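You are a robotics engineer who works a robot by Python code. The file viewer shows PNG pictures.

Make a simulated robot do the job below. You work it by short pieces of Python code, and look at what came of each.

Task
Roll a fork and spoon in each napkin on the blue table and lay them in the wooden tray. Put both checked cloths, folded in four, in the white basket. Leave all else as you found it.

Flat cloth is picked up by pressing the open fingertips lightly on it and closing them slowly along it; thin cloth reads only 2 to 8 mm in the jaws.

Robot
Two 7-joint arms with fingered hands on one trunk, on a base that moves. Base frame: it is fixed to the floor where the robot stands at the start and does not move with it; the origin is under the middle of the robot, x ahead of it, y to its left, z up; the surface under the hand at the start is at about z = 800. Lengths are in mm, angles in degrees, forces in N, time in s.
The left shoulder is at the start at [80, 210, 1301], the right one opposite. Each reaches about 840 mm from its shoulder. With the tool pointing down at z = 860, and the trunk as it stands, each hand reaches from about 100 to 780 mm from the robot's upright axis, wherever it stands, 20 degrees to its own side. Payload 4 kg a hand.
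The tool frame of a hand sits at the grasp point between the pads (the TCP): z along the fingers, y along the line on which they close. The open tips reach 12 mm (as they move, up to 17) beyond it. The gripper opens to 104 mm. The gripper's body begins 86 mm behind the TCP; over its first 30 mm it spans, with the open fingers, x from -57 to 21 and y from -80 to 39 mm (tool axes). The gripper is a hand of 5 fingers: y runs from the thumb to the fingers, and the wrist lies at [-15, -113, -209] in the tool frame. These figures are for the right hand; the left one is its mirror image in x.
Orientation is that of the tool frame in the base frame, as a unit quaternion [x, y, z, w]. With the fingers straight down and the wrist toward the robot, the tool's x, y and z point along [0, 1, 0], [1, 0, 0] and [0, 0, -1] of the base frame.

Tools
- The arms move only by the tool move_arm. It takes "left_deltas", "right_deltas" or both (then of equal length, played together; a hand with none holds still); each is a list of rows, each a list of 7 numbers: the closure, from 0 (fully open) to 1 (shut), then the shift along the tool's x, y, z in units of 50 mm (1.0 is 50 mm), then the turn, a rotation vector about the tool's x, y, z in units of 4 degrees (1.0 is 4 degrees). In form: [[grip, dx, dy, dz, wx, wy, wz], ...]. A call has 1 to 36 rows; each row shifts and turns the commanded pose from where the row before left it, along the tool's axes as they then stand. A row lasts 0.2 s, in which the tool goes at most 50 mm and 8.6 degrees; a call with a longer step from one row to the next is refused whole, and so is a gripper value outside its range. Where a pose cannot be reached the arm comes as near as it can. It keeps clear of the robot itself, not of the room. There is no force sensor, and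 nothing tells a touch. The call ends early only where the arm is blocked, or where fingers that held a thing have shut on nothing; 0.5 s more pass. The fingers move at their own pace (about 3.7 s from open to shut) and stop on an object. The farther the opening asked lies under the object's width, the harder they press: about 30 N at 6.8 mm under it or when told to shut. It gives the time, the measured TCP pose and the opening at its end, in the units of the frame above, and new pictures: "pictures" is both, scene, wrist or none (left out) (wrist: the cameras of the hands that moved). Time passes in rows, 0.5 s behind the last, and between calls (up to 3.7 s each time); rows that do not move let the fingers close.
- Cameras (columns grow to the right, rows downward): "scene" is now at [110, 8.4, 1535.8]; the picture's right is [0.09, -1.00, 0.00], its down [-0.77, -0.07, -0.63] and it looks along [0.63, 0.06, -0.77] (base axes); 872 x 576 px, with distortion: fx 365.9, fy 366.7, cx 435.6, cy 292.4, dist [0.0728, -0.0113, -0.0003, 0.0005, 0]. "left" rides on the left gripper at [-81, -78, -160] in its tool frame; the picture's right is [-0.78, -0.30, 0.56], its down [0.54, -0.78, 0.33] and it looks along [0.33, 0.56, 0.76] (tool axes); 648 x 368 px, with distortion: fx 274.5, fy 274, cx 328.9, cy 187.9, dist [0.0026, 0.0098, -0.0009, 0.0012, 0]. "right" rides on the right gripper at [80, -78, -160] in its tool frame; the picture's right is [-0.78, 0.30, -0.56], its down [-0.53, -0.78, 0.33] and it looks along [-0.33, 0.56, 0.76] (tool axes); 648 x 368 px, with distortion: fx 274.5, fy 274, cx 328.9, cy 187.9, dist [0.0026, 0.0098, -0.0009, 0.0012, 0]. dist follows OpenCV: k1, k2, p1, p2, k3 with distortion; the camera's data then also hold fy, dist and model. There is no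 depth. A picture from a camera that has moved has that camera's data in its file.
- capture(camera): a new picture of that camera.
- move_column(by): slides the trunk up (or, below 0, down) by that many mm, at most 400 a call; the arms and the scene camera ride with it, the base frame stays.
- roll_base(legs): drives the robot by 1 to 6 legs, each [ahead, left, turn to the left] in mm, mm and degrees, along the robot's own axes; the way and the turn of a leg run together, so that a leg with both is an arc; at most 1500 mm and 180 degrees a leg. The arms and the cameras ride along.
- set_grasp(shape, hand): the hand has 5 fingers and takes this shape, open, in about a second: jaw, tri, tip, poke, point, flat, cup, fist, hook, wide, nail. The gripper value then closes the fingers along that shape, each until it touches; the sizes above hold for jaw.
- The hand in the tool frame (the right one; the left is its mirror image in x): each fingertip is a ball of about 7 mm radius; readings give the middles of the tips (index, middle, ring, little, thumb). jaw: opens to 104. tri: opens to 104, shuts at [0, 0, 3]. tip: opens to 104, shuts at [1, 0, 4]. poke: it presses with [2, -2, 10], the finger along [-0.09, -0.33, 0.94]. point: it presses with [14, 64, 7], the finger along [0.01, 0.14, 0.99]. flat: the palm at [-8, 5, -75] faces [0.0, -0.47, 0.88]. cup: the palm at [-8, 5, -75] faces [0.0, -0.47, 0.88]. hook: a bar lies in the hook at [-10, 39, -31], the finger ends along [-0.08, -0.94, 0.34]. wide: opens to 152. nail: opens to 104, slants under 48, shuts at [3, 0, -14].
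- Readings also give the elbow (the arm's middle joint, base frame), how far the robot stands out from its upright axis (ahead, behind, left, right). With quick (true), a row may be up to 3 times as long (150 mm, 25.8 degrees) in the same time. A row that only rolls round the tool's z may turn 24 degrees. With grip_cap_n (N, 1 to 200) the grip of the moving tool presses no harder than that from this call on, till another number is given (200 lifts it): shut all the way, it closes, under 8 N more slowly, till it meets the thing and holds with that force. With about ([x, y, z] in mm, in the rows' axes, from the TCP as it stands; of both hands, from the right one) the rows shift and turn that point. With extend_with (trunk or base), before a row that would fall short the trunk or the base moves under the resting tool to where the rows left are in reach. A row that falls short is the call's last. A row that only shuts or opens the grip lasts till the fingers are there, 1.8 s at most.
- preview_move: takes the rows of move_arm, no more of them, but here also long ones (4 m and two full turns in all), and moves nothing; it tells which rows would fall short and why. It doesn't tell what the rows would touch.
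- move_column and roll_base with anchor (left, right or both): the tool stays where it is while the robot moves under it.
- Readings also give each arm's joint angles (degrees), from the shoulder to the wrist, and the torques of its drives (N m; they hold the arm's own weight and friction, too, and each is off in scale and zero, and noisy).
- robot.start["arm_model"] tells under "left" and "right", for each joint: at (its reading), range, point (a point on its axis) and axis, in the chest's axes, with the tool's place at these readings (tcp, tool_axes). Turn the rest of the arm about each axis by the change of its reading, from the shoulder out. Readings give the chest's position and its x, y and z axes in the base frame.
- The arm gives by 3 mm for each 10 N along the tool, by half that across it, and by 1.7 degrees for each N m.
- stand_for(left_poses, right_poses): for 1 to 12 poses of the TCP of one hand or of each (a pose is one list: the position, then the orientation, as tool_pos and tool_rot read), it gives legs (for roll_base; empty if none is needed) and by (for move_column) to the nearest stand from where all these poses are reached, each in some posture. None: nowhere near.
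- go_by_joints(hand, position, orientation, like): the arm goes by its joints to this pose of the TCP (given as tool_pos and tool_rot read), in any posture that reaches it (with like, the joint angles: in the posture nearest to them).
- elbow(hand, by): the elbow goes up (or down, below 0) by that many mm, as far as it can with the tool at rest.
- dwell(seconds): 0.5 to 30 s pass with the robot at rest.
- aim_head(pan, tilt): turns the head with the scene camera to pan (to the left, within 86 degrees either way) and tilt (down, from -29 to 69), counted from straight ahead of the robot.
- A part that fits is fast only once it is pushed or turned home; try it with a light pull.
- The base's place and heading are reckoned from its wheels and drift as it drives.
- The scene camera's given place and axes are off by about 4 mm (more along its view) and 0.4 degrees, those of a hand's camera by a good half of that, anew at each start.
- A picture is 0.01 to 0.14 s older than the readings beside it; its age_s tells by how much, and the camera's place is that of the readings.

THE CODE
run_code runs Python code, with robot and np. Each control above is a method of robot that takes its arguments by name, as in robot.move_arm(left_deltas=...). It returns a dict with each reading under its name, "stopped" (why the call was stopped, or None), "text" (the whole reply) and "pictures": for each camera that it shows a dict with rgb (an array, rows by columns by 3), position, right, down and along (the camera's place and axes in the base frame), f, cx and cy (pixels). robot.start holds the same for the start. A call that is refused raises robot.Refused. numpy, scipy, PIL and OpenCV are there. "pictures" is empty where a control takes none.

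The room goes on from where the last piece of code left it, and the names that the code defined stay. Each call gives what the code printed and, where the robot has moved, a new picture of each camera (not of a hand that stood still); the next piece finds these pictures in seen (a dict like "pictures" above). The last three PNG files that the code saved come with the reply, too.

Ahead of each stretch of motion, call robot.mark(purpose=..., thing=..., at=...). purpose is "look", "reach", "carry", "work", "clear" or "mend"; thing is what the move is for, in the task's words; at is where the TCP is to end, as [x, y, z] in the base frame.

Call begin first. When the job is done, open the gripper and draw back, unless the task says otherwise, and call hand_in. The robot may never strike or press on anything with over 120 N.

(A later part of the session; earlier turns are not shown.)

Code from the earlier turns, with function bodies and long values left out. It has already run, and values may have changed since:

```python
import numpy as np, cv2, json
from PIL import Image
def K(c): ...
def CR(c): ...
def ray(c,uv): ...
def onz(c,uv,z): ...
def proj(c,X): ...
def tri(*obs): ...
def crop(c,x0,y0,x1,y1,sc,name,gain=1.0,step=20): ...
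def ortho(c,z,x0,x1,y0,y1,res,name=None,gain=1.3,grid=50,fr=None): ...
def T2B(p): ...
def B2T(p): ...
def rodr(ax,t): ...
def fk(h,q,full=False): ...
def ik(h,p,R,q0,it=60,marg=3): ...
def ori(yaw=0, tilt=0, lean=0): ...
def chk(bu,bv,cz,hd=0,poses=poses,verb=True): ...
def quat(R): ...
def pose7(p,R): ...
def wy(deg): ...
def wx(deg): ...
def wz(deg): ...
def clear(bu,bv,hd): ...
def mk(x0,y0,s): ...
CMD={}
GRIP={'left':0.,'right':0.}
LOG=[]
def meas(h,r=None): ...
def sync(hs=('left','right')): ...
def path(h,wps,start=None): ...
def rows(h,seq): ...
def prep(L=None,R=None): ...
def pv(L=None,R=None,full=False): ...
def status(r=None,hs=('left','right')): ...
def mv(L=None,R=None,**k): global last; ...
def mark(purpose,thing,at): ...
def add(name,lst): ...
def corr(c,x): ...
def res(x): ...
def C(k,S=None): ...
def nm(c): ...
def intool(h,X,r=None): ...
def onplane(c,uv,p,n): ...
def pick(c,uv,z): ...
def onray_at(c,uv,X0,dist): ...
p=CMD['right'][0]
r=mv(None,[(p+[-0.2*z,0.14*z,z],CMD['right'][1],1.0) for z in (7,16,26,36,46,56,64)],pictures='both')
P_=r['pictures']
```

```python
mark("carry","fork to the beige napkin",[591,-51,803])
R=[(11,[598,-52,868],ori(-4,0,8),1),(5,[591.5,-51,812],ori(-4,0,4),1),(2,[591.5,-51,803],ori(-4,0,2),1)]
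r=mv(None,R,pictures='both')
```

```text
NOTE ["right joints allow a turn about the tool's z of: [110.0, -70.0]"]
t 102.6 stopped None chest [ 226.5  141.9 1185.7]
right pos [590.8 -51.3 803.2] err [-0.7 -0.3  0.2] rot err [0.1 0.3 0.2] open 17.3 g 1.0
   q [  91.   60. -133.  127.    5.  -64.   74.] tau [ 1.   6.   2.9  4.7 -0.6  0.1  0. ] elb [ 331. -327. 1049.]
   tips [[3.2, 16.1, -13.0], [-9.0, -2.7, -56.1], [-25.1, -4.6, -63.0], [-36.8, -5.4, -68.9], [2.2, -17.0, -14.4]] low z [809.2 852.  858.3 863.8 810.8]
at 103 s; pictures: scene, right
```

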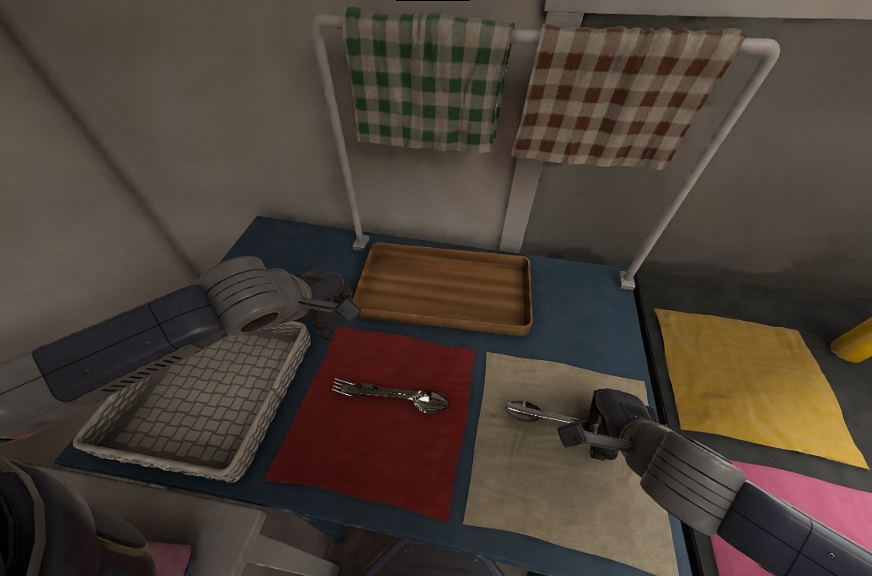

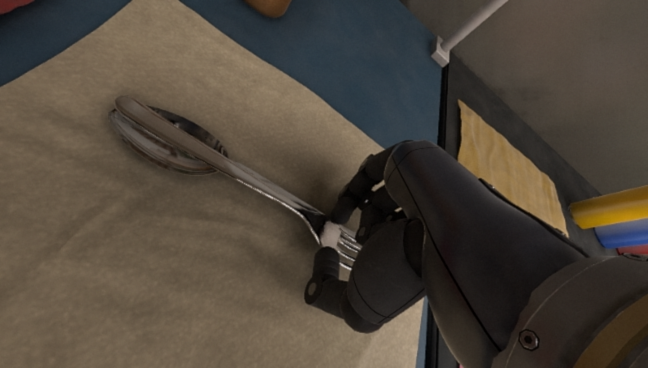

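```python
r=mv(None,[(1,[591.5,-51,801],None,1),(1,None,None,0.64)])
mark("clear","fork on the beige napkin",[640,-90,885])
r=mv(None,[(3,[594,-53,845],None,0.64),(4,[640,-95,885],ori(0),0.64)],pictures='both')
ortho(C('scene',r['pictures']),803,380,760,-180,500,0.45,'c.png',gain=1.8,grid=20,fr=T2B);
```

```text
NOTE ["right joints allow a turn about the tool's z of: [110.0, -80.0]"]
t 104.3 stopped None chest [ 226.6  141.8 1185.7]
right pos [591.2 -51.5 801.3] err [-0.3 -0.5  0.3] rot err [0.  0.2 0.2] open 37.3 g 0.64
   q [  91.   60. -133.  127.    5.  -64.   74.] tau [ 0.4  5.5  3.2  5.1 -0.5  0.2  0. ] elb [ 331. -327. 1048.]
   tips [[3.0, 26.3, -12.5], [-9.3, -3.3, -47.8], [-24.7, -6.9, -56.4], [-35.7, -7.2, -63.4], [2.2, -26.8, -15.2]] low z [806.8 841.8 849.8 856.4 809.7]
NOTE ["right joints allow a turn about the tool's z of: [110.0, -30.0]"]
t 106.2 stopped None chest [ 226.7  141.6 1184.9]
right pos [639.8 -95.  885.6] err [-0.2 -0.   0.6] rot err [ 0.1  0.2 -0.2] open 37.3 g 0.64
   q [  87.   76. -110.  128.   36.  -62.   60.] tau [ 0.9  6.6  4.1  3.4 -0.5  0.3  0.1] elb [ 349. -353. 1120.]
   tips [[3.0, 26.3, -12.5], [-9.3, -3.3, -47.8], [-25.3, -7.0, -54.7], [-36.5, -8.3, -62.0], [2.2, -26.8, -15.2]] low z [891.  926.4 933.3 940.5 893.9]
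at 106 s; pictures: scene, right, c.png
```

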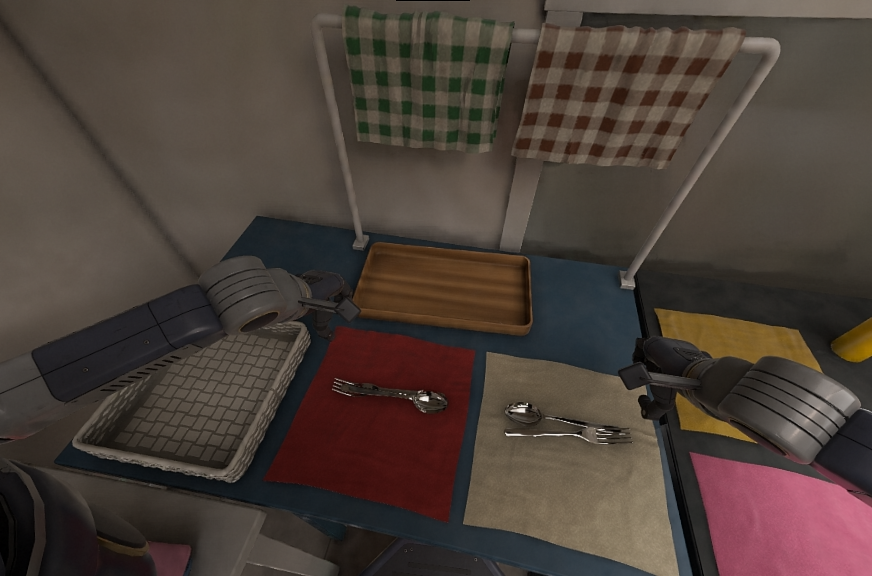

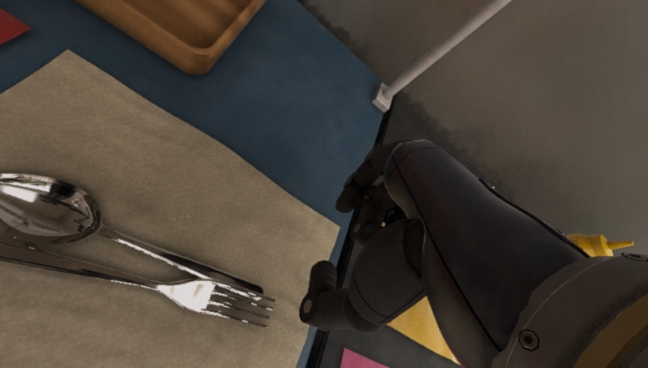

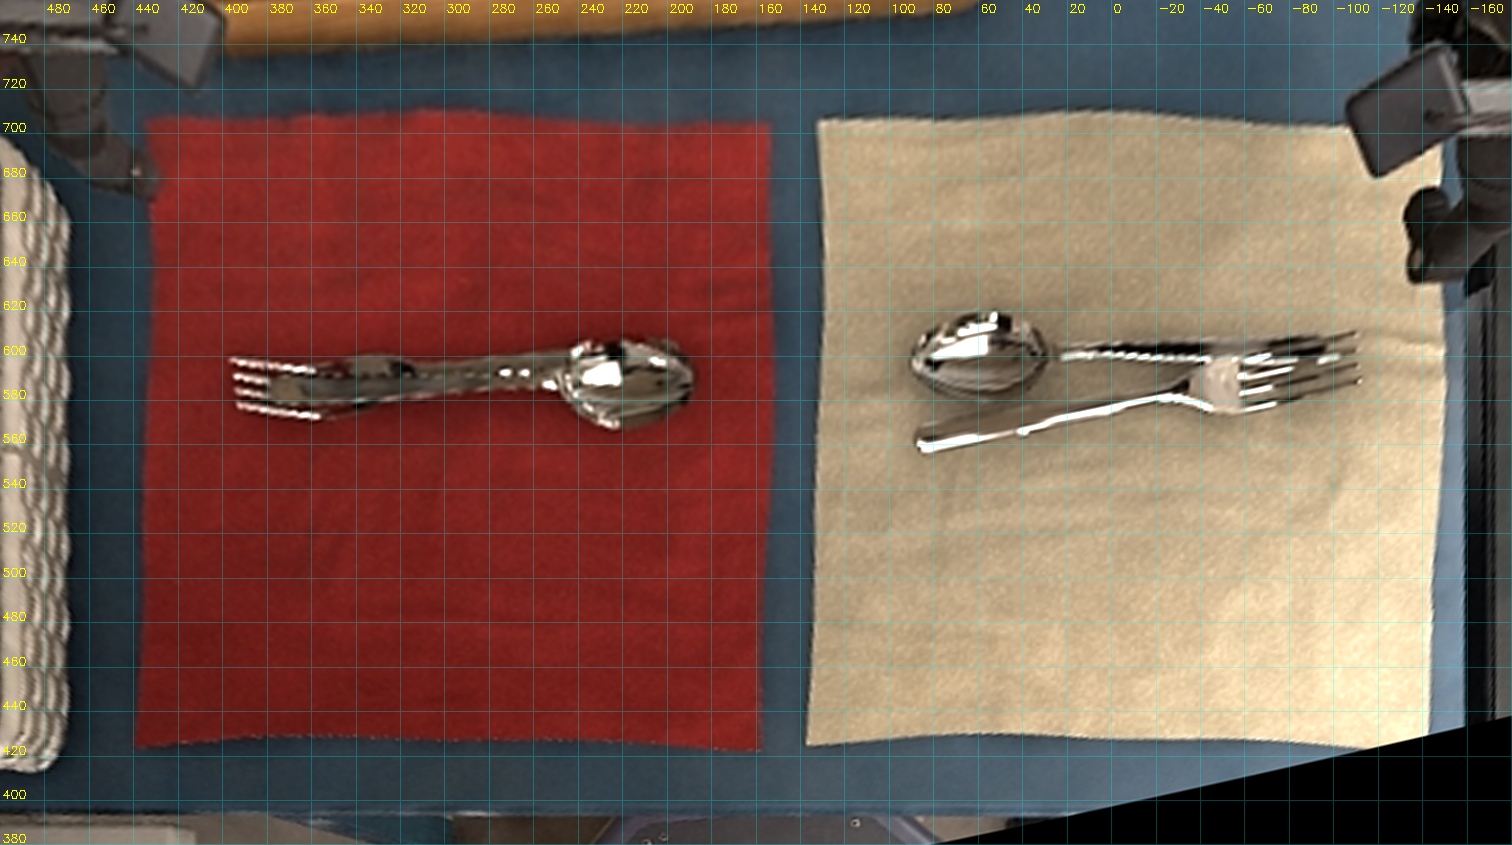

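```python
def two(vc,u,z,tilt,half=110,yaw=10):
    return ([u,vc+half,z],wy(tilt)@ori(-yaw)),([u,vc-half,z],wy(tilt)@ori(yaw))
pB=[]
for n,vc in (('red',296),('bei',-7)):
    for nm_,u,z,t in (('far',680,812,0),('rel1',560,829,-35),('near',452,812,0),('rel2',635,820,35)):
        l,r_=two(vc,u,z,t);pB+=[('left',n+nm_,*l),('right',n+nm_,*r_)]
pB+=[('left','roll',[588,296,814],ori(0,15)),('left','tray',[885,243,822],ori(0,-25)),('right','roll',[588,-7,814],ori(0,15)),('right','tray',[810,243,822],ori(0,-25))]
chk(105,145,1186,0,pB);
```

```text
left redfar 0 [ 57.  58. -88.  81.  47. -52.  18.] sw 430 elb [ 303.  577. 1025.]
right redfar 0 [  7.  61. -84.  68.  29. -63.  60.] sw 475 elb [ 439. -118. 1039.]
left redrel1 0 [ 93. -29. -42. 110.  51. -61. -88.] sw 312 elb [177. 195. 931.]
right redrel1 0 [  13.   51. -116.   96.  -25.  -88.   99.] sw 370 elb [ 411. -135. 1004.]
left rednear 0 [ 95. -27. -51. 124.  11. -87. -60.] sw 246 elb [182. 206. 925.]
right rednear 0 [  13.   55. -106.  109.   15.  -90.   93.] sw 317 elb [ 422. -139. 1019.]
left redrel2 0 [ 40.  71. -87.  57.  78. -79.   9.] sw 509 elb [ 388.  551. 1089.]
right redrel2 0 [ -4.  68. -71.  42.  65. -80.  35.] sw 546 elb [ 459.  -66. 1067.]
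left beifar 0 [  7.  69. -96.  68.  38. -59.  68.] sw 474 elb [ 458.  410. 1081.]
right beifar 0 [ 55.  48. -76.  81.  41. -58.  10.] sw 430 elb [ 292. -258.  983.]
left beirel1 0 [  20.   38. -109.   96.  -36.  -81.   88.] sw 370 elb [355. 438. 955.]
right beirel1 0 [ 104.   54. -134.  110.  -50.  -23.   90.] sw 312 elb [ 108. -307. 1023.]
left beinear 0 [  10.   62. -111.  109.   20.  -87.  100.] sw 316 elb [ 445.  419. 1054.]
right beinear 0 [ 104.   63. -126.  124.   28.  -47.   32.] sw 245 elb [ 101. -327. 1060.]
left beirel2 0 [ -2.  75. -90.  42.  83. -73.  37.] sw 546 elb [ 473.  362. 1109.]
right beirel2 0 [ 38.  62. -69.  57.  61. -88.   6.] sw 508 elb [ 379. -240. 1039.]
left roll 0 [ 44.  66. -98.  94.  47. -72.  57.] sw 380 elb [ 365.  560. 1067.]
left tray 0 [  6.  62. -77.  32.   4. -27.  71.] sw 566 elb [ 442.  402. 1043.]
right roll 0 [ 45.  52. -85.  94.  36. -81.  46.] sw 380 elb [ 336. -245. 1000.]
right tray 0 [-18.  65. -84.  29.   3. -45.  90.] sw 571 elb [ 445.    0. 1056.]
at 106 s; pictures: none, as the robot has not moved
```

```python
mark("reach","red napkin: stand for rolling",[680,406,850])
r=robot.roll_base(legs=[[-122,9,-5.6]]);last=r
r=robot.set_grasp(shape='tri',hand='right');last=r;GRIP['right']=0.
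sync();status()
print(r['robot x, y, heading'])
P_={k:robot.capture(camera=k)['pictures'][k] for k in ('left','right','scene')}
S17=P_
ortho(C('scene',P_),803,380,1000,-180,760,0.6,'c.png',gain=1.8,grid=20,fr=T2B);
```

```text
t 108.9 stopped None chest [ 105.3  145.  1184.9]
left pos [563.3 357.  889.7] err [0. 0. 0.] rot err [0. 0. 0.] open 40.0 g 0.62
   q [ 69.  69. -99. 117.  40. -66.  49.] tau [-0.4  8.   2.5  3.  -0.6  0.6 -0.1] elb [ 268.  624. 1082.]
   tips [[-9.2, 25.8, 2.9], [9.2, 26.7, 4.1], [25.3, -6.1, -55.4], [36.1, -8.3, -61.9], [0.6, -28.5, 3.0]] low z [879.9 878.7 938.  944.5 879.6]
right pos [ 491.5 -133.6  885. ] err [0. 0. 0.] rot err [0. 0. 0.] open 96.9 g 0.0
   q [  87.   76. -110.  128.   35.  -62.   60.] tau [ 0.4  7.   4.   3.2 -0.4  0.3  0.1] elb [ 175. -359. 1120.]
   tips [[8.4, 54.8, 3.9], [-8.8, 55.0, 3.3], [-25.3, -7.0, -54.7], [-36.5, -8.3, -62.0], [0.5, -59.4, 2.1]] low z [873.9 874.5 932.7 939.9 876.1]
[138.1, 114.8, -15.4]
at 109 s; pictures: scene, right, left, c.png
```

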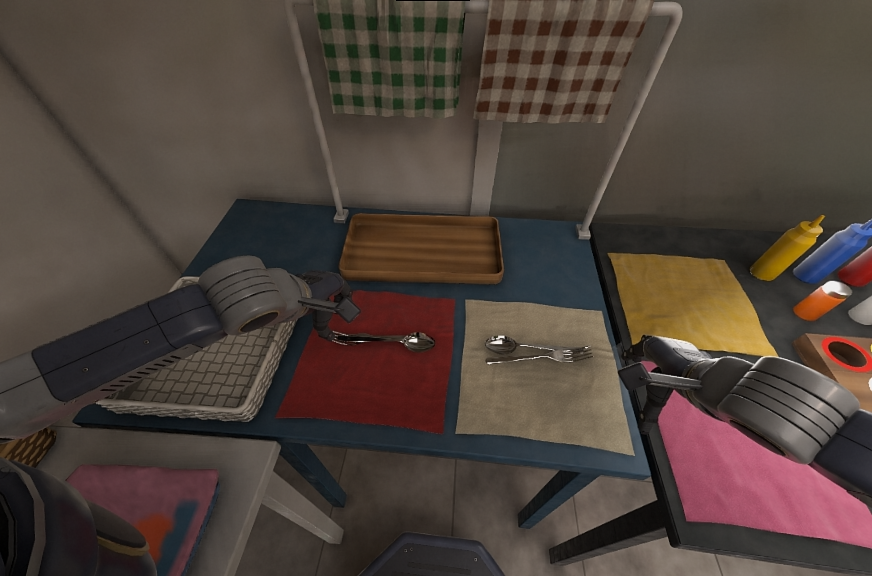

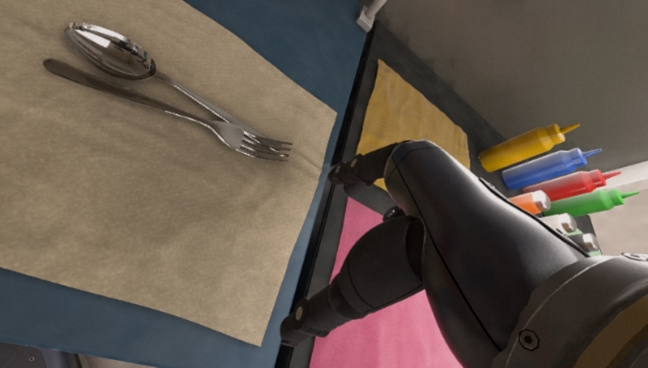

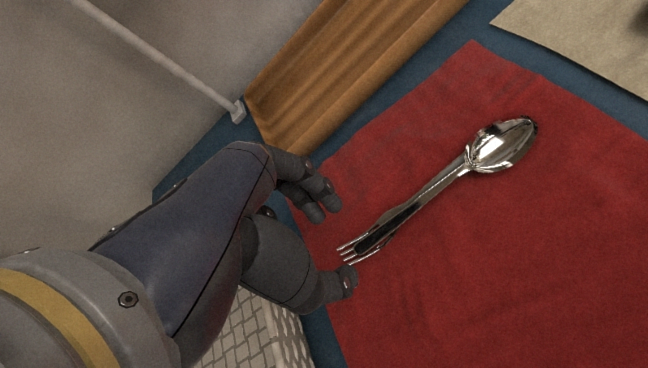

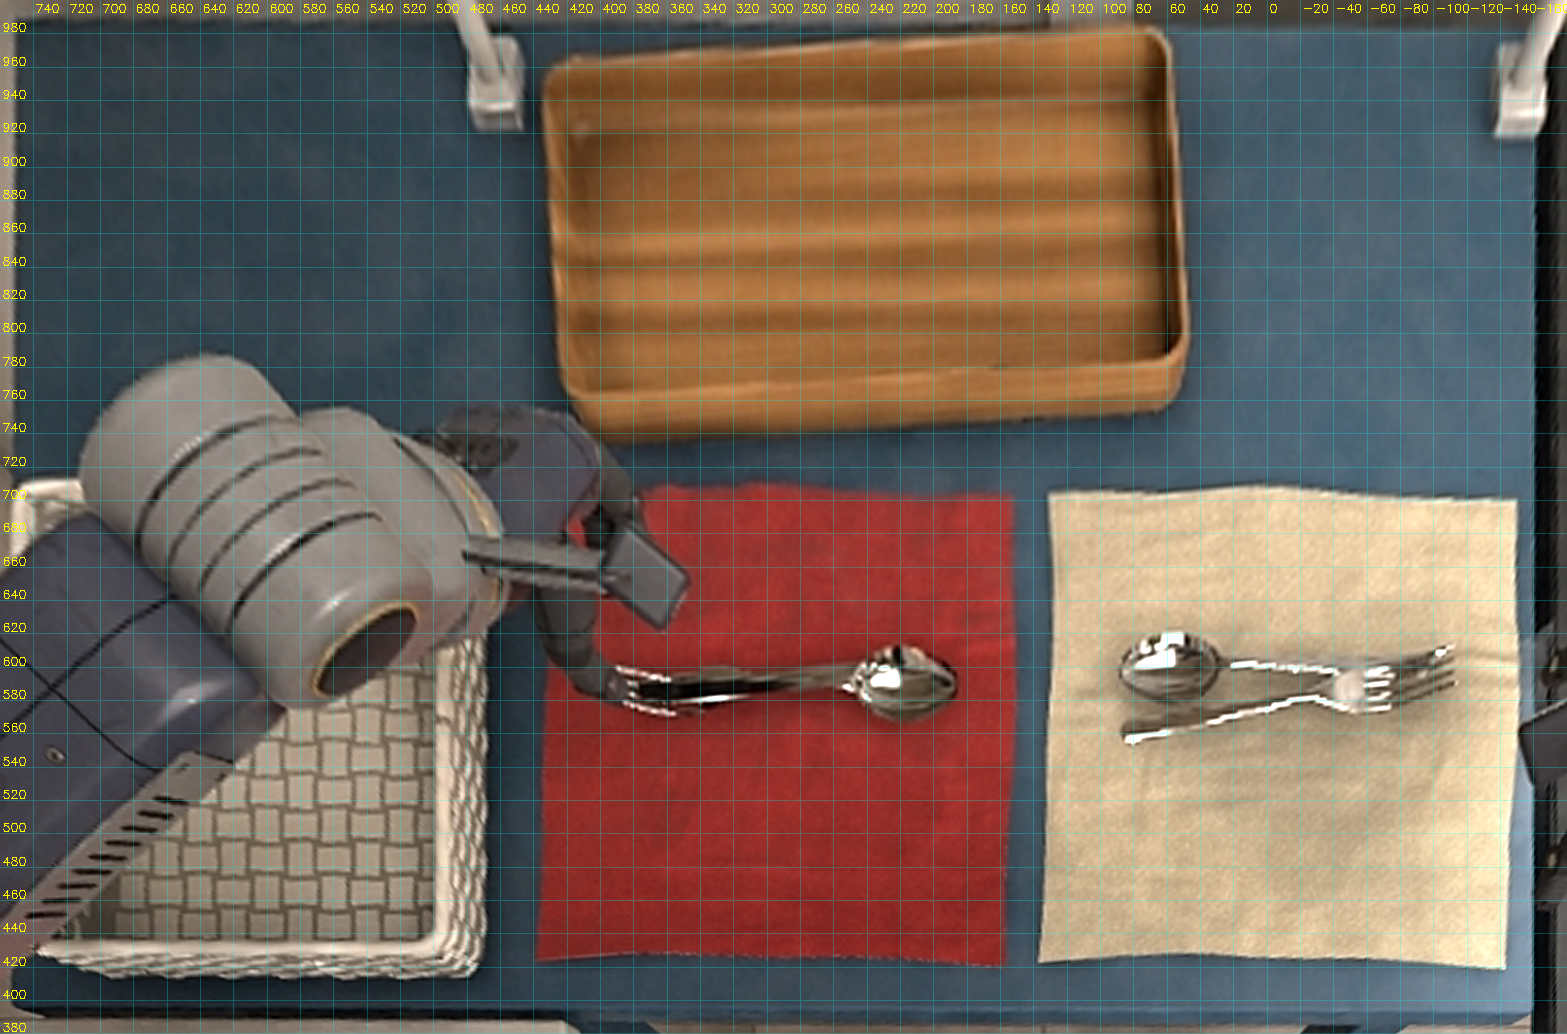

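```python
OL=lambda t:wy(t)@ori(-10)
OR=lambda t:wy(t)@ori(10)
L=[(11,[676,405,850],OL(-1.7),0.71),(5,[678,405,811.3],None,0.71)]
R=[(11,[672,178,852],OR(-1.7),0.71),(5,[675.5,181,811.0],None,0.71)]
pv(L,R)
```

```text
left_deltas 16 max step 17.0 0.6
right_deltas 16 max step 48.7 2.2
every row is in reach
left fingertips at the last pose, as now bent (base frame): [[779.0, 199.0, 809.0], [786.0, 215.0, 808.0], [761.0, 244.0, 867.0], [765.0, 255.0, 874.0], [734.0, 231.0, 808.0]]
right fingertips at the last pose, as now bent (base frame): [[757.0, 6.0, 810.0], [755.0, -11.0, 809.0], [688.0, -21.0, 866.0], [686.0, -33.0, 873.0], [640.0, 8.0, 808.0]]
at 109 s; pictures: scene
```

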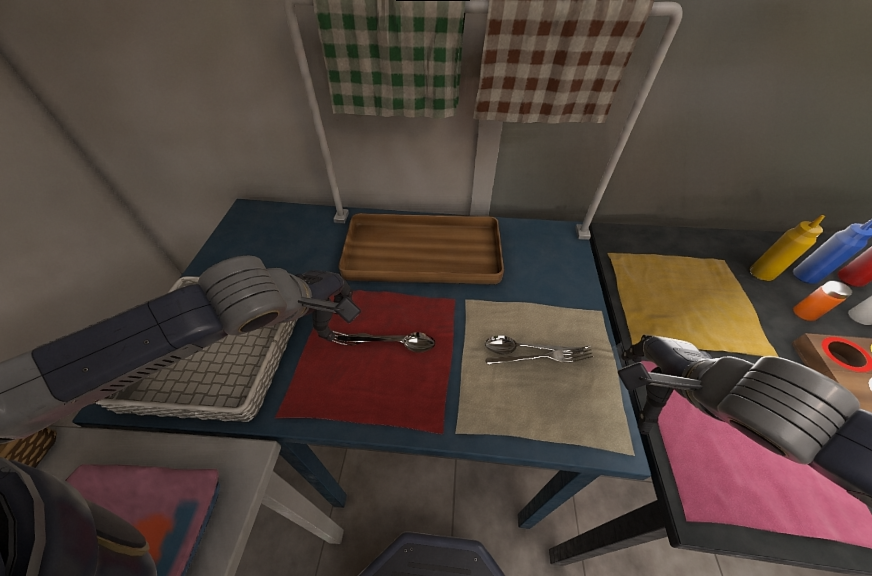

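```python
L=[(13,[676,405,850],OL(-1.7),0.71),(5,[678,405,811.3],None,0.71)]
R=[(13,[672,178,852],OR(-1.7),0.71),(5,[675.5,181,811.0],None,0.71)]
mark("reach","red napkin, far edge",[678,405,811])
r=mv(L,R,grip_cap_n=200,pictures='both')
P_=r['pictures']
im=np.hstack([crop(P_['left'],240,130,480,340,3.5,None,2.2,step=20),crop(P_['right'],170,130,410,340,3.5,None,2.2,step=20)]);Image.fromarray(im).save('a.png')
```

```text
NOTE ["left joints allow a turn about the tool's z of: [110.0, -160.0]", "right joints allow a turn about the tool's z of: [90.0, -110.0]"]
t 112.9 stopped None chest [ 105.4  146.  1184.6]
left pos [677.6 405.6 813.3] err [-0.4  0.6  2. ] rot err [-0.1 -0.3 -0.2] open 29.2 g 0.71
   q [ 60.  66. -99.  84.  49. -44.  28.] tau [-1.3  9.2  1.9  2.1 -0.1  0.6 -0.2] elb [ 310.  601. 1065.]
   tips [[-9.1, 21.8, 3.6], [8.7, 22.2, 4.0], [25.3, -6.1, -55.4], [36.1, -8.3, -61.9], [0.5, -23.4, 2.9]] low z [803.4 803.1 861.6 868.  802.6]
right pos [675.4 181.8 813.2] err [-0.1  0.8  2.2] rot err [-0.3 -0.   0. ] open 28.9 g 0.71
   q [  9.  65. -92.  72.  31. -62.  67.] tau [-0.1  9.9  4.2  2.5 -0.3  0.2 -0. ] elb [ 448. -129. 1061.]
   tips [[9.1, 22.0, 3.7], [-8.9, 22.6, 3.9], [-25.3, -7.0, -54.7], [-35.8, -8.5, -62.7], [-0.1, -22.6, 3.6]] low z [803.  803.  860.9 869.  802. ]
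at 113 s; pictures: scene, right, left, a.png
```

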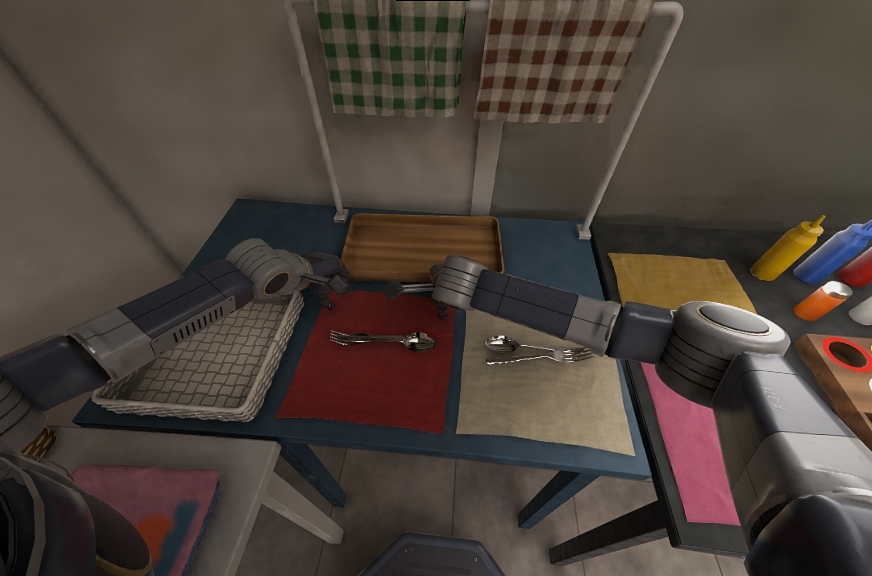

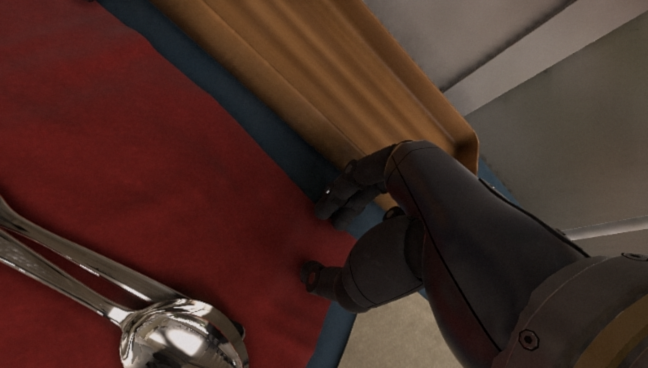

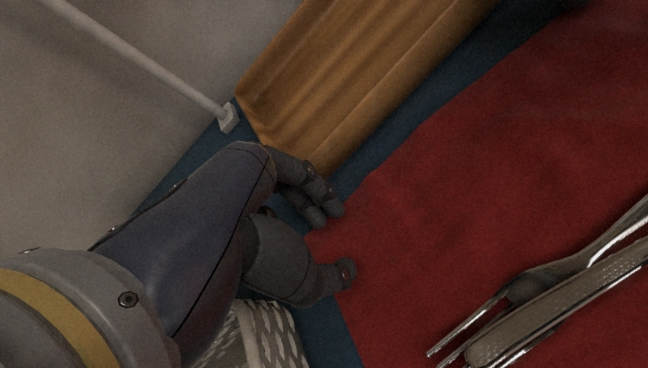

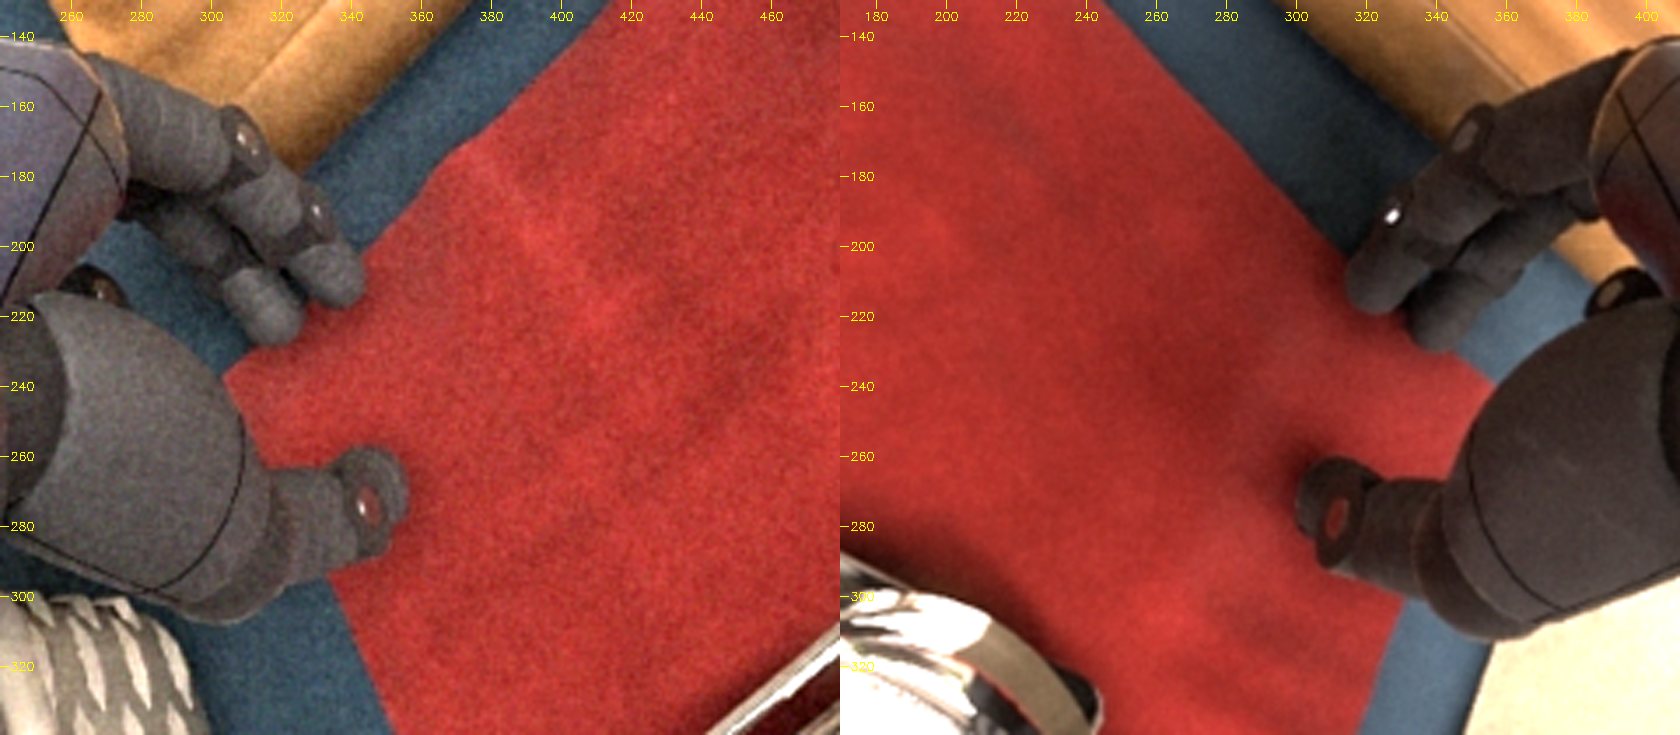

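```python
def pinch_seq(h,n=6,keep='thumb',rise=0.):
    p,Rm=CMD[h];g0=GRIP[h];w=104*(1-g0);y=Rm[:,1].copy();y[2]=0;y/=np.linalg.norm(y)
    s={'thumb':-1,'fingers':1,None:0}[keep]
    seq=[(p+s*y*(w/2+2)*i/n+[0,0,rise*i/n],Rm,g0+(1-g0)*i/n) for i in range(1,n+1)]
    return seq+[seq[-1]]*2
mark("work","red napkin: fold the far edge over the cutlery",[560,405,829])
r=mv(pinch_seq('left'),pinch_seq('right'))
r=mv([(3,CMD['left'][0]+[-4,0,18],None,1)],[(3,CMD['right'][0]+[-4,0,18],None,1)],pictures='both')
P_=r['pictures']
im=np.hstack([crop(P_['left'],240,130,480,340,3.5,None,2.2,step=20),crop(P_['right'],170,130,410,340,3.5,None,2.2,step=20)]);Image.fromarray(im).save('a.png')
```

```text
NOTE ["left joints allow a turn about the tool's z of: [130.0, -180.0]", "right joints allow a turn about the tool's z of: [90.0, -120.0]", 'stopped in row 8 (left hand): the held thing left the tool; the commanded pose is now the measured one']
t 115.1 stopped stopped in row 8 (left hand): the held thing left the tool; the commanded pose is now the measured one chest [ 106.1  146.  1184.4]
left pos [661.7 408.4 812.1] err [0.6 0.4 0.8] rot err [ 0.  -0.3 -0.2] open 0.0 g 1.0
   q [  63.   65. -100.   88.   47.  -44.   28.] tau [ 0.2  9.7  2.3  2.6 -0.2  0.5 -0.1] elb [ 294.  606. 1061.]
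   tips [[-10.0, 4.1, 3.7], [7.9, 3.2, 2.6], [25.0, -7.0, -57.8], [36.0, -7.9, -63.9], [-0.5, 1.9, 0.6]] low z [801.5 802.7 862.8 868.9 804.6]
right pos [659.  178.8 812.2] err [0.3 0.7 1.2] rot err [-0.3 -0.  -0.1] open 0.0 g 1.0
   q [ 11.  64. -93.  76.  29. -64.  69.] tau [ 0.2 10.2  4.5  2.7 -0.5  0.2  0.1] elb [ 444. -137. 1055.]
   tips [[9.0, 2.7, 3.8], [-7.8, 0.9, 3.8], [-25.0, -6.8, -57.0], [-36.9, -8.7, -63.7], [0.9, -1.5, 3.6]] low z [801.4 801.5 862.2 869.  801.5]
STOPPED - resync
NOTE ["left joints allow a turn about the tool's z of: [160.0, -180.0]", "right joints allow a turn about the tool's z of: [100.0, -120.0]"]
t 117.0 stopped None chest [ 106.6  146.2 1184.4]
left pos [657.1 407.5 829.9] err [-0.6 -0.9 -0.2] rot err [-0.1  0.1 -0. ] open 0.0 g 1.0
   q [ 64.  67. -98.  91.  48. -47.  29.] tau [-0.5  9.9  3.   3.1 -0.3  0.8 -0.1] elb [ 292.  611. 1068.]
   tips [[-10.5, 4.4, 5.2], [10.1, -1.1, 2.1], [25.4, -5.8, -62.1], [36.3, -7.5, -66.8], [-0.8, 2.1, -4.0]] low z [817.8 820.8 884.9 889.6 827. ]
right pos [654.9 178.9 830.5] err [-0.1  0.2  0.3] rot err [-0.   0.   0.2] open 0.0 g 1.0
   q [ 11.  66. -92.  79.  30. -67.  68.] tau [ 0.3 11.   5.1  3.1 -0.6  0.2  0.1] elb [ 445. -141. 1061.]
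   tips [[9.8, 4.7, 4.0], [-10.0, 3.2, 2.7], [-25.4, -5.4, -61.4], [-36.8, -6.6, -66.5], [0.1, -3.4, 1.9]] low z [819.5 821.  885.  890.2 821.5]
at 117 s; pictures: scene, right, left, a.png
```

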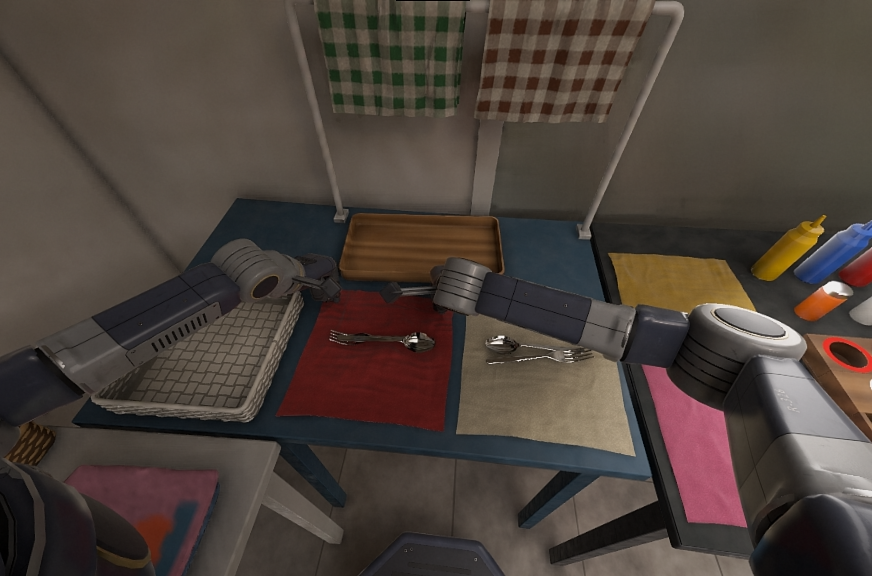

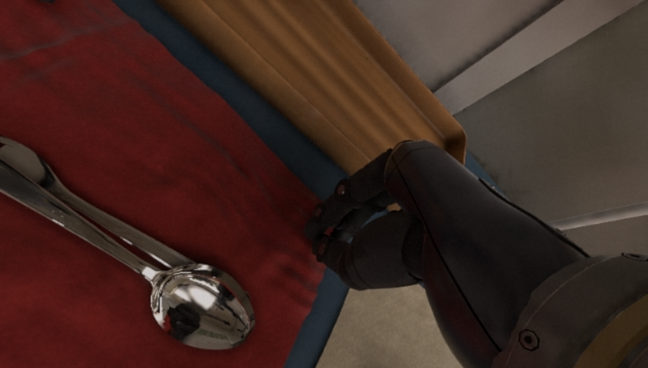

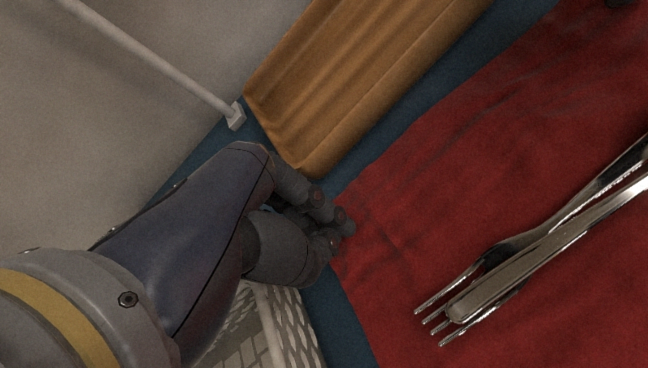

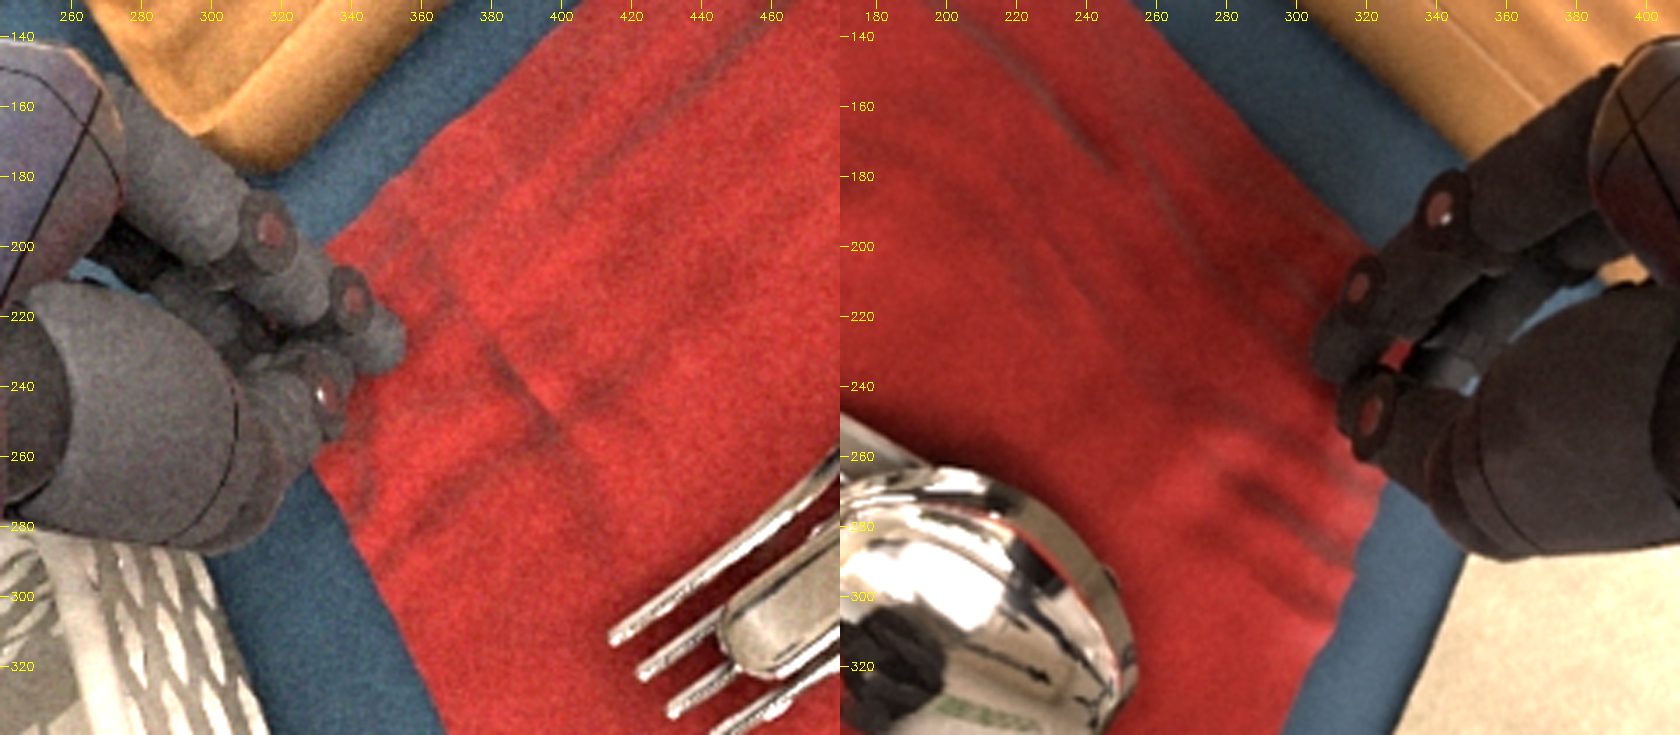

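```python
S18=dict(P_)
im=np.vstack([np.hstack([ortho(C(k,S),803,560,740,y0,y0+200,0.25,None,gain=2.2,grid=20,fr=T2B) for k,y0 in (('left',270),('right',120))]) for S in (S18,)])
Image.fromarray(im).save('a.png')
ortho(C('scene',S18),803,400,760,100,480,0.35,'b.png',gain=2.2,grid=20,fr=T2B);
for l in LOG[-2:]: print(l['text'])
```

```text
time: 115.1
left_tool_pos: [744.1, 225.8, 812.1]
left_tool_rot: [0.843, 0.537, 0.012, 0.013]
left_opening: 0.0
left_shape: tri
left_fingertips: [[-10.0, 4.1, 3.7], [7.9, 3.2, 2.6], [25.0, -7.0, -57.8], [36.0, -7.9, -63.9], [-0.5, 1.9, 0.6]]
left_joint angles: [62.9, 65.1, -99.7, 87.8, 47.2, -44.3, 28.2]
left_joint torques: [0.19, 9.74, 2.3, 2.58, -0.22, 0.46, -0.12]
left_elbow: [439.0, 511.0, 1061.0]
right_tool_pos: [682.8, 4.5, 812.2]
right_tool_rot: [0.737, 0.676, 0.006, 0.014]
right_opening: 0.0
right_shape: tri
right_fingertips: [[9.0, 2.7, 3.8], [-7.8, 0.9, 3.8], [-25.0, -6.8, -57.0], [-36.9, -8.7, -63.7], [0.9, -1.5, 3.6]]
right_joint angles: [10.6, 64.4, -92.8, 76.0, 29.1, -63.8, 68.6]
right_joint torques: [0.24, 10.17, 4.5, 2.73, -0.51, 0.16, 0.06]
right_elbow: [394.0, -246.0, 1055.0]
left joints allow a turn about the tool's z of: [130.0, -180.0]
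right joints allow a turn about the tool's z of: [90.0, -120.0]
trunk travel left (down, up): [-559.0, 281.0]
robot x, y, heading: [138.1, 114.7, -15.4]
stands out: [600.0, 270.0, 540.0, 340.0]
chest position: [139.9, 114.0, 1184.4]
chest axes: [[0.9647, -0.2632, -0.0024], [0.2632, 0.9648, -0.0007], [0.0026, 0.0001, 1.0]]
head pan, tilt: [5.4, 50.6]
stopped in row 8 (left hand): the held thing left the tool; the commanded pose is now the measured one
time: 117.0
left_tool_pos: [739.4, 226.1, 829.9]
left_tool_rot: [0.843, 0.537, 0.011, 0.013]
left_opening: 0.0
left_shape: tri
left_fingertips: [[-10.5, 4.4, 5.2], [10.1, -1.1, 2.1], [25.4, -5.8, -62.1], [36.3, -7.5, -66.8], [-0.8, 2.1, -4.0]]
left_joint angles: [63.7, 66.6, -98.5, 90.8, 48.2, -46.9, 28.7]
left_joint torques: [-0.51, 9.91, 2.96, 3.08, -0.27, 0.82, -0.08]
left_elbow: [438.0, 516.0, 1068.0]
right_tool_pos: [678.9, 5.7, 830.5]
right_tool_rot: [0.736, 0.677, 0.006, 0.014]
right_opening: 0.0
right_shape: tri
right_fingertips: [[9.8, 4.7, 4.0], [-10.0, 3.2, 2.7], [-25.4, -5.4, -61.4], [-36.8, -6.6, -66.5], [0.1, -3.4, 1.9]]
right_joint angles: [11.3, 65.6, -91.6, 78.9, 30.1, -66.6, 68.2]
right_joint torques: [0.34, 10.99, 5.14, 3.13, -0.57, 0.25, 0.07]
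right_elbow: [394.0, -250.0, 1061.0]
left joints allow a turn about the tool's z of: [160.0, -180.0]
right joints allow a turn about the tool's z of: [100.0, -120.0]
trunk travel left (down, up): [-559.0, 281.0]
robot x, y, heading: [138.1, 114.8, -15.4]
stands out: [600.0, 270.0, 540.0, 340.0]
chest position: [140.4, 114.1, 1184.4]
chest axes: [[0.9648, -0.2631, -0.0028], [0.2631, 0.9648, -0.0009], [0.003, 0.0002, 1.0]]
head pan, tilt: [5.4, 50.6]
at 117 s; pictures: a.png, b.png
```

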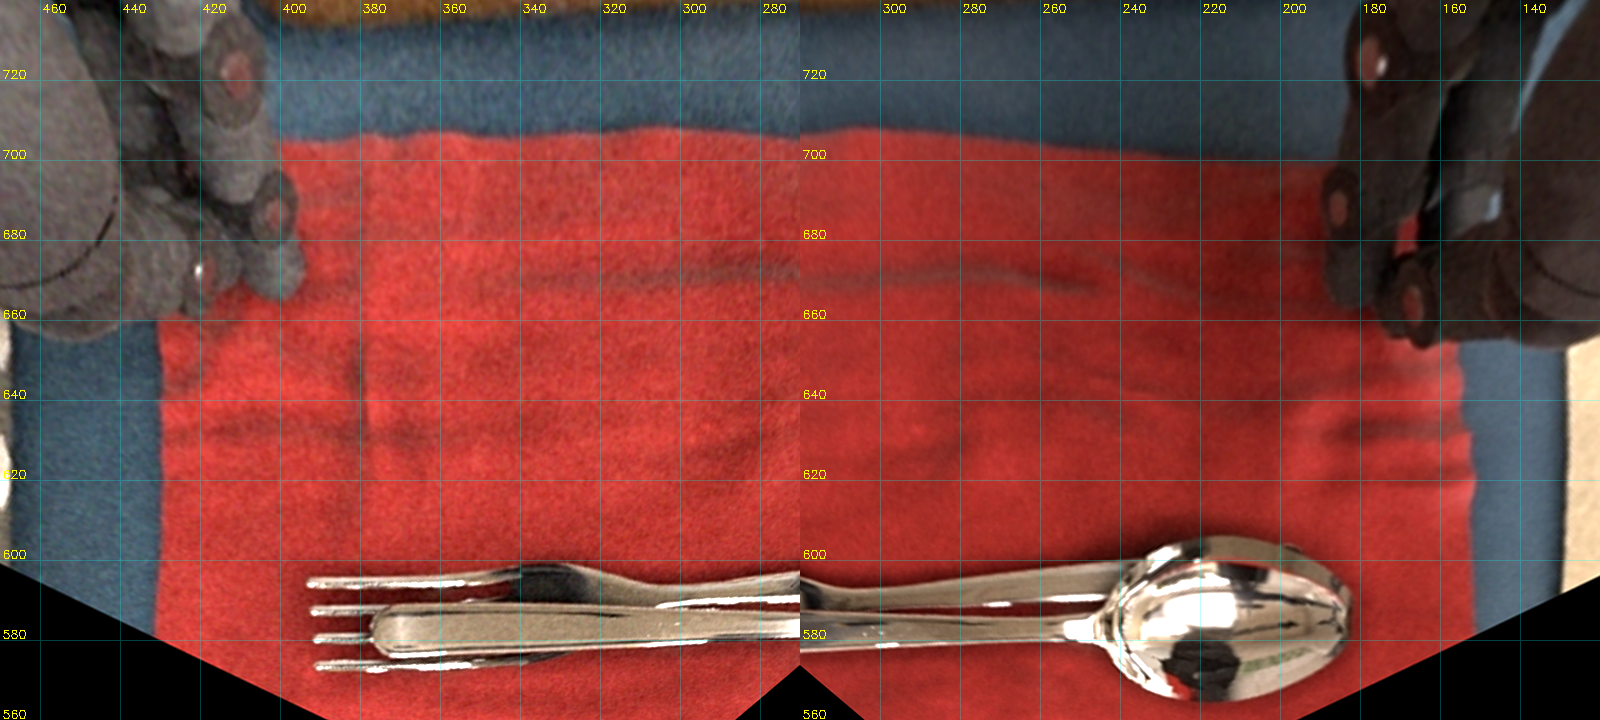

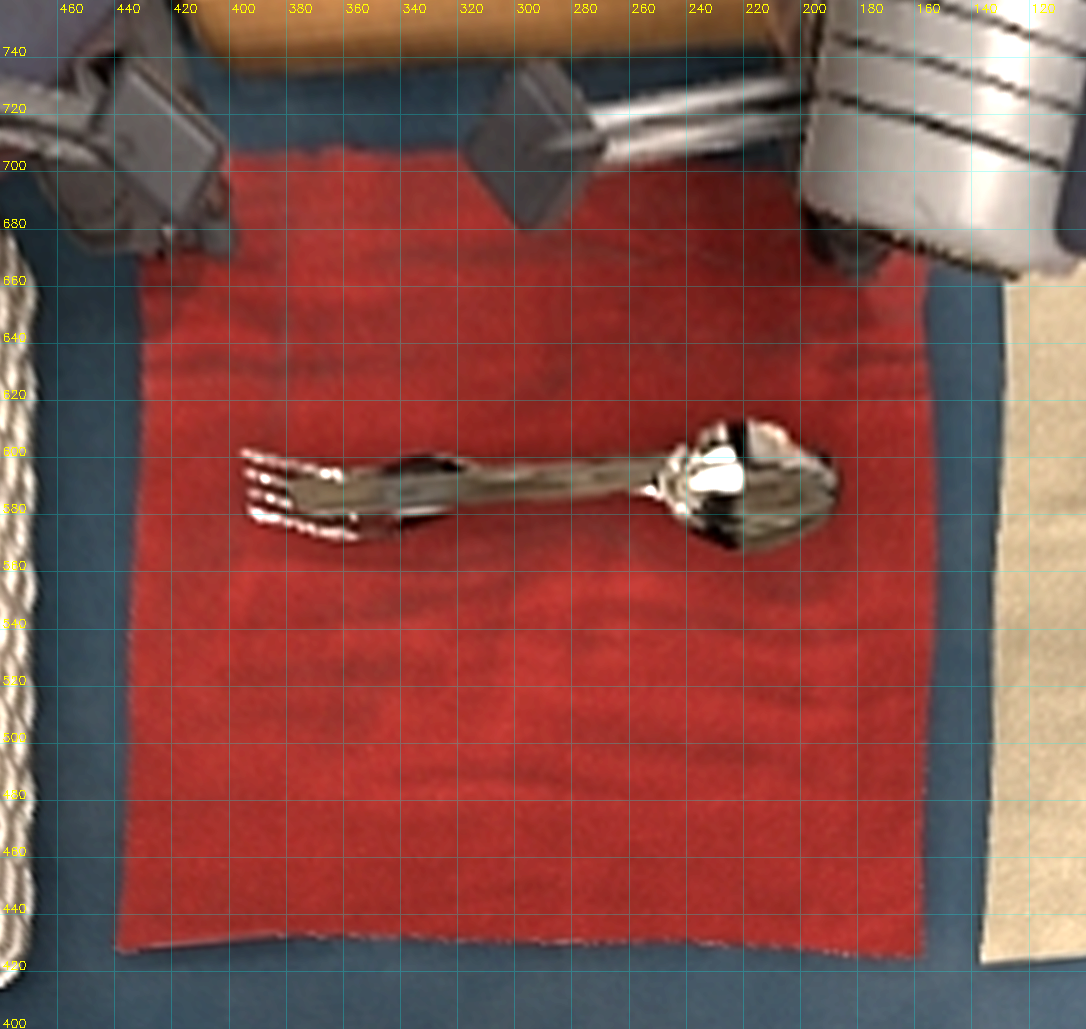

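```python
mark("mend","red napkin: pinch the far edge again",[672,405,811])
r=mv([(3,[655,405,850],OL(-1.5),0.85)],[(3,[653,181,850],OR(-1.5),0.85)])
for h in ('left','right'):
    r=robot.set_grasp(shape='jaw',hand=h);last=r;GRIP[h]=0.
L=[(10,[670,398,838],OL(-1.5),0.6),(4,[671,398,811.8],None,0.6)]
R=[(10,[665,186,838],OR(-1.5),0.6),(4,[666,186,811.5],None,0.6)]
r=mv(L,R,grip_cap_n=12,pictures='both')
def both_crop(P_,name='a.png',g=2.2):
    im=np.hstack([crop(P_['left'],230,110,490,350,3.3,None,g,step=20),crop(P_['right'],160,110,420,350,3.3,None,g,step=20)]);Image.fromarray(im).save(name)
both_crop(r['pictures'])
```

```text
NOTE ["left joints allow a turn about the tool's z of: [160.0, -170.0]", "right joints allow a turn about the tool's z of: [100.0, -120.0]"]
t 118.2 stopped None chest [ 106.6  146.3 1184.4]
left pos [654.8 404.1 850.4] err [-0.2 -0.9  0.4] rot err [-0.2  0.1 -0.3] open 19.4 g 0.85
   q [ 64.  69. -97.  93.  50. -50.  29.] tau [-0.3 10.1  2.8  3.1 -0.3  0.8 -0.1] elb [ 294.  613. 1077.]
   tips [[-8.8, 16.1, 4.5], [10.1, 15.2, 4.5], [23.6, -6.4, -56.2], [35.8, -8.1, -63.1], [1.4, -16.6, 2.4]] low z [839.3 839.3 899.5 906.3 840.6]
right pos [653.2 180.8 850.1] err [ 0.2 -0.2  0.1] rot err [-0.1 -0.2 -0.1] open 15.4 g 0.85
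   q [ 11.  67. -90.  81.  32. -69.  67.] tau [ 0.8 10.4  5.5  3.2 -0.5  0.3  0. ] elb [ 448. -142. 1068.]
   tips [[9.5, 14.8, 4.2], [-9.2, 15.3, 3.5], [-25.0, -7.6, -55.3], [-37.0, -8.1, -62.5], [0.5, -17.6, 2.6]] low z [839.3 840.1 898.3 905.6 840. ]
NOTE ["left joints allow a turn about the tool's z of: [120.0, -160.0]", "right joints allow a turn about the tool's z of: [90.0, -110.0]"]
t 123.6 stopped None chest [ 105.9  146.1 1184.7]
left pos [670.5 396.4 812.6] err [-0.5 -1.6  0.8] rot err [-0.2  0.1 -0.4] open 41.6 g 0.6
   q [ 60.  65. -98.  86.  47. -46.  29.] tau [-1.2  9.7  2.4  2.7 -0.1  0.6 -0.1] elb [ 307.  598. 1060.]
   tips [[-6.0, 27.6, 3.4], [11.3, 27.7, 4.2], [28.7, 28.8, -0.3], [43.3, 29.5, -12.2], [0.0, -28.5, 3.4]] low z [802.9 802.1 806.6 818.6 801.5]
right pos [665.7 185.8 813.1] err [-0.3 -0.2  1.6] rot err [ 0.2 -0.1  0. ] open 41.0 g 0.6
   q [  9.  64. -91.  74.  30. -63.  68.] tau [ 0.1 10.2  4.   2.4 -0.1  0.1 -0. ] elb [ 445. -130. 1054.]
   tips [[6.7, 26.9, 4.1], [-11.6, 28.0, 4.1], [-26.5, 29.1, 0.0], [-42.2, 30.2, -11.8], [-0.2, -28.3, 2.9]] low z [802.8 802.8 807.  818.8 802.4]
at 124 s; pictures: scene, right, left, a.png
```

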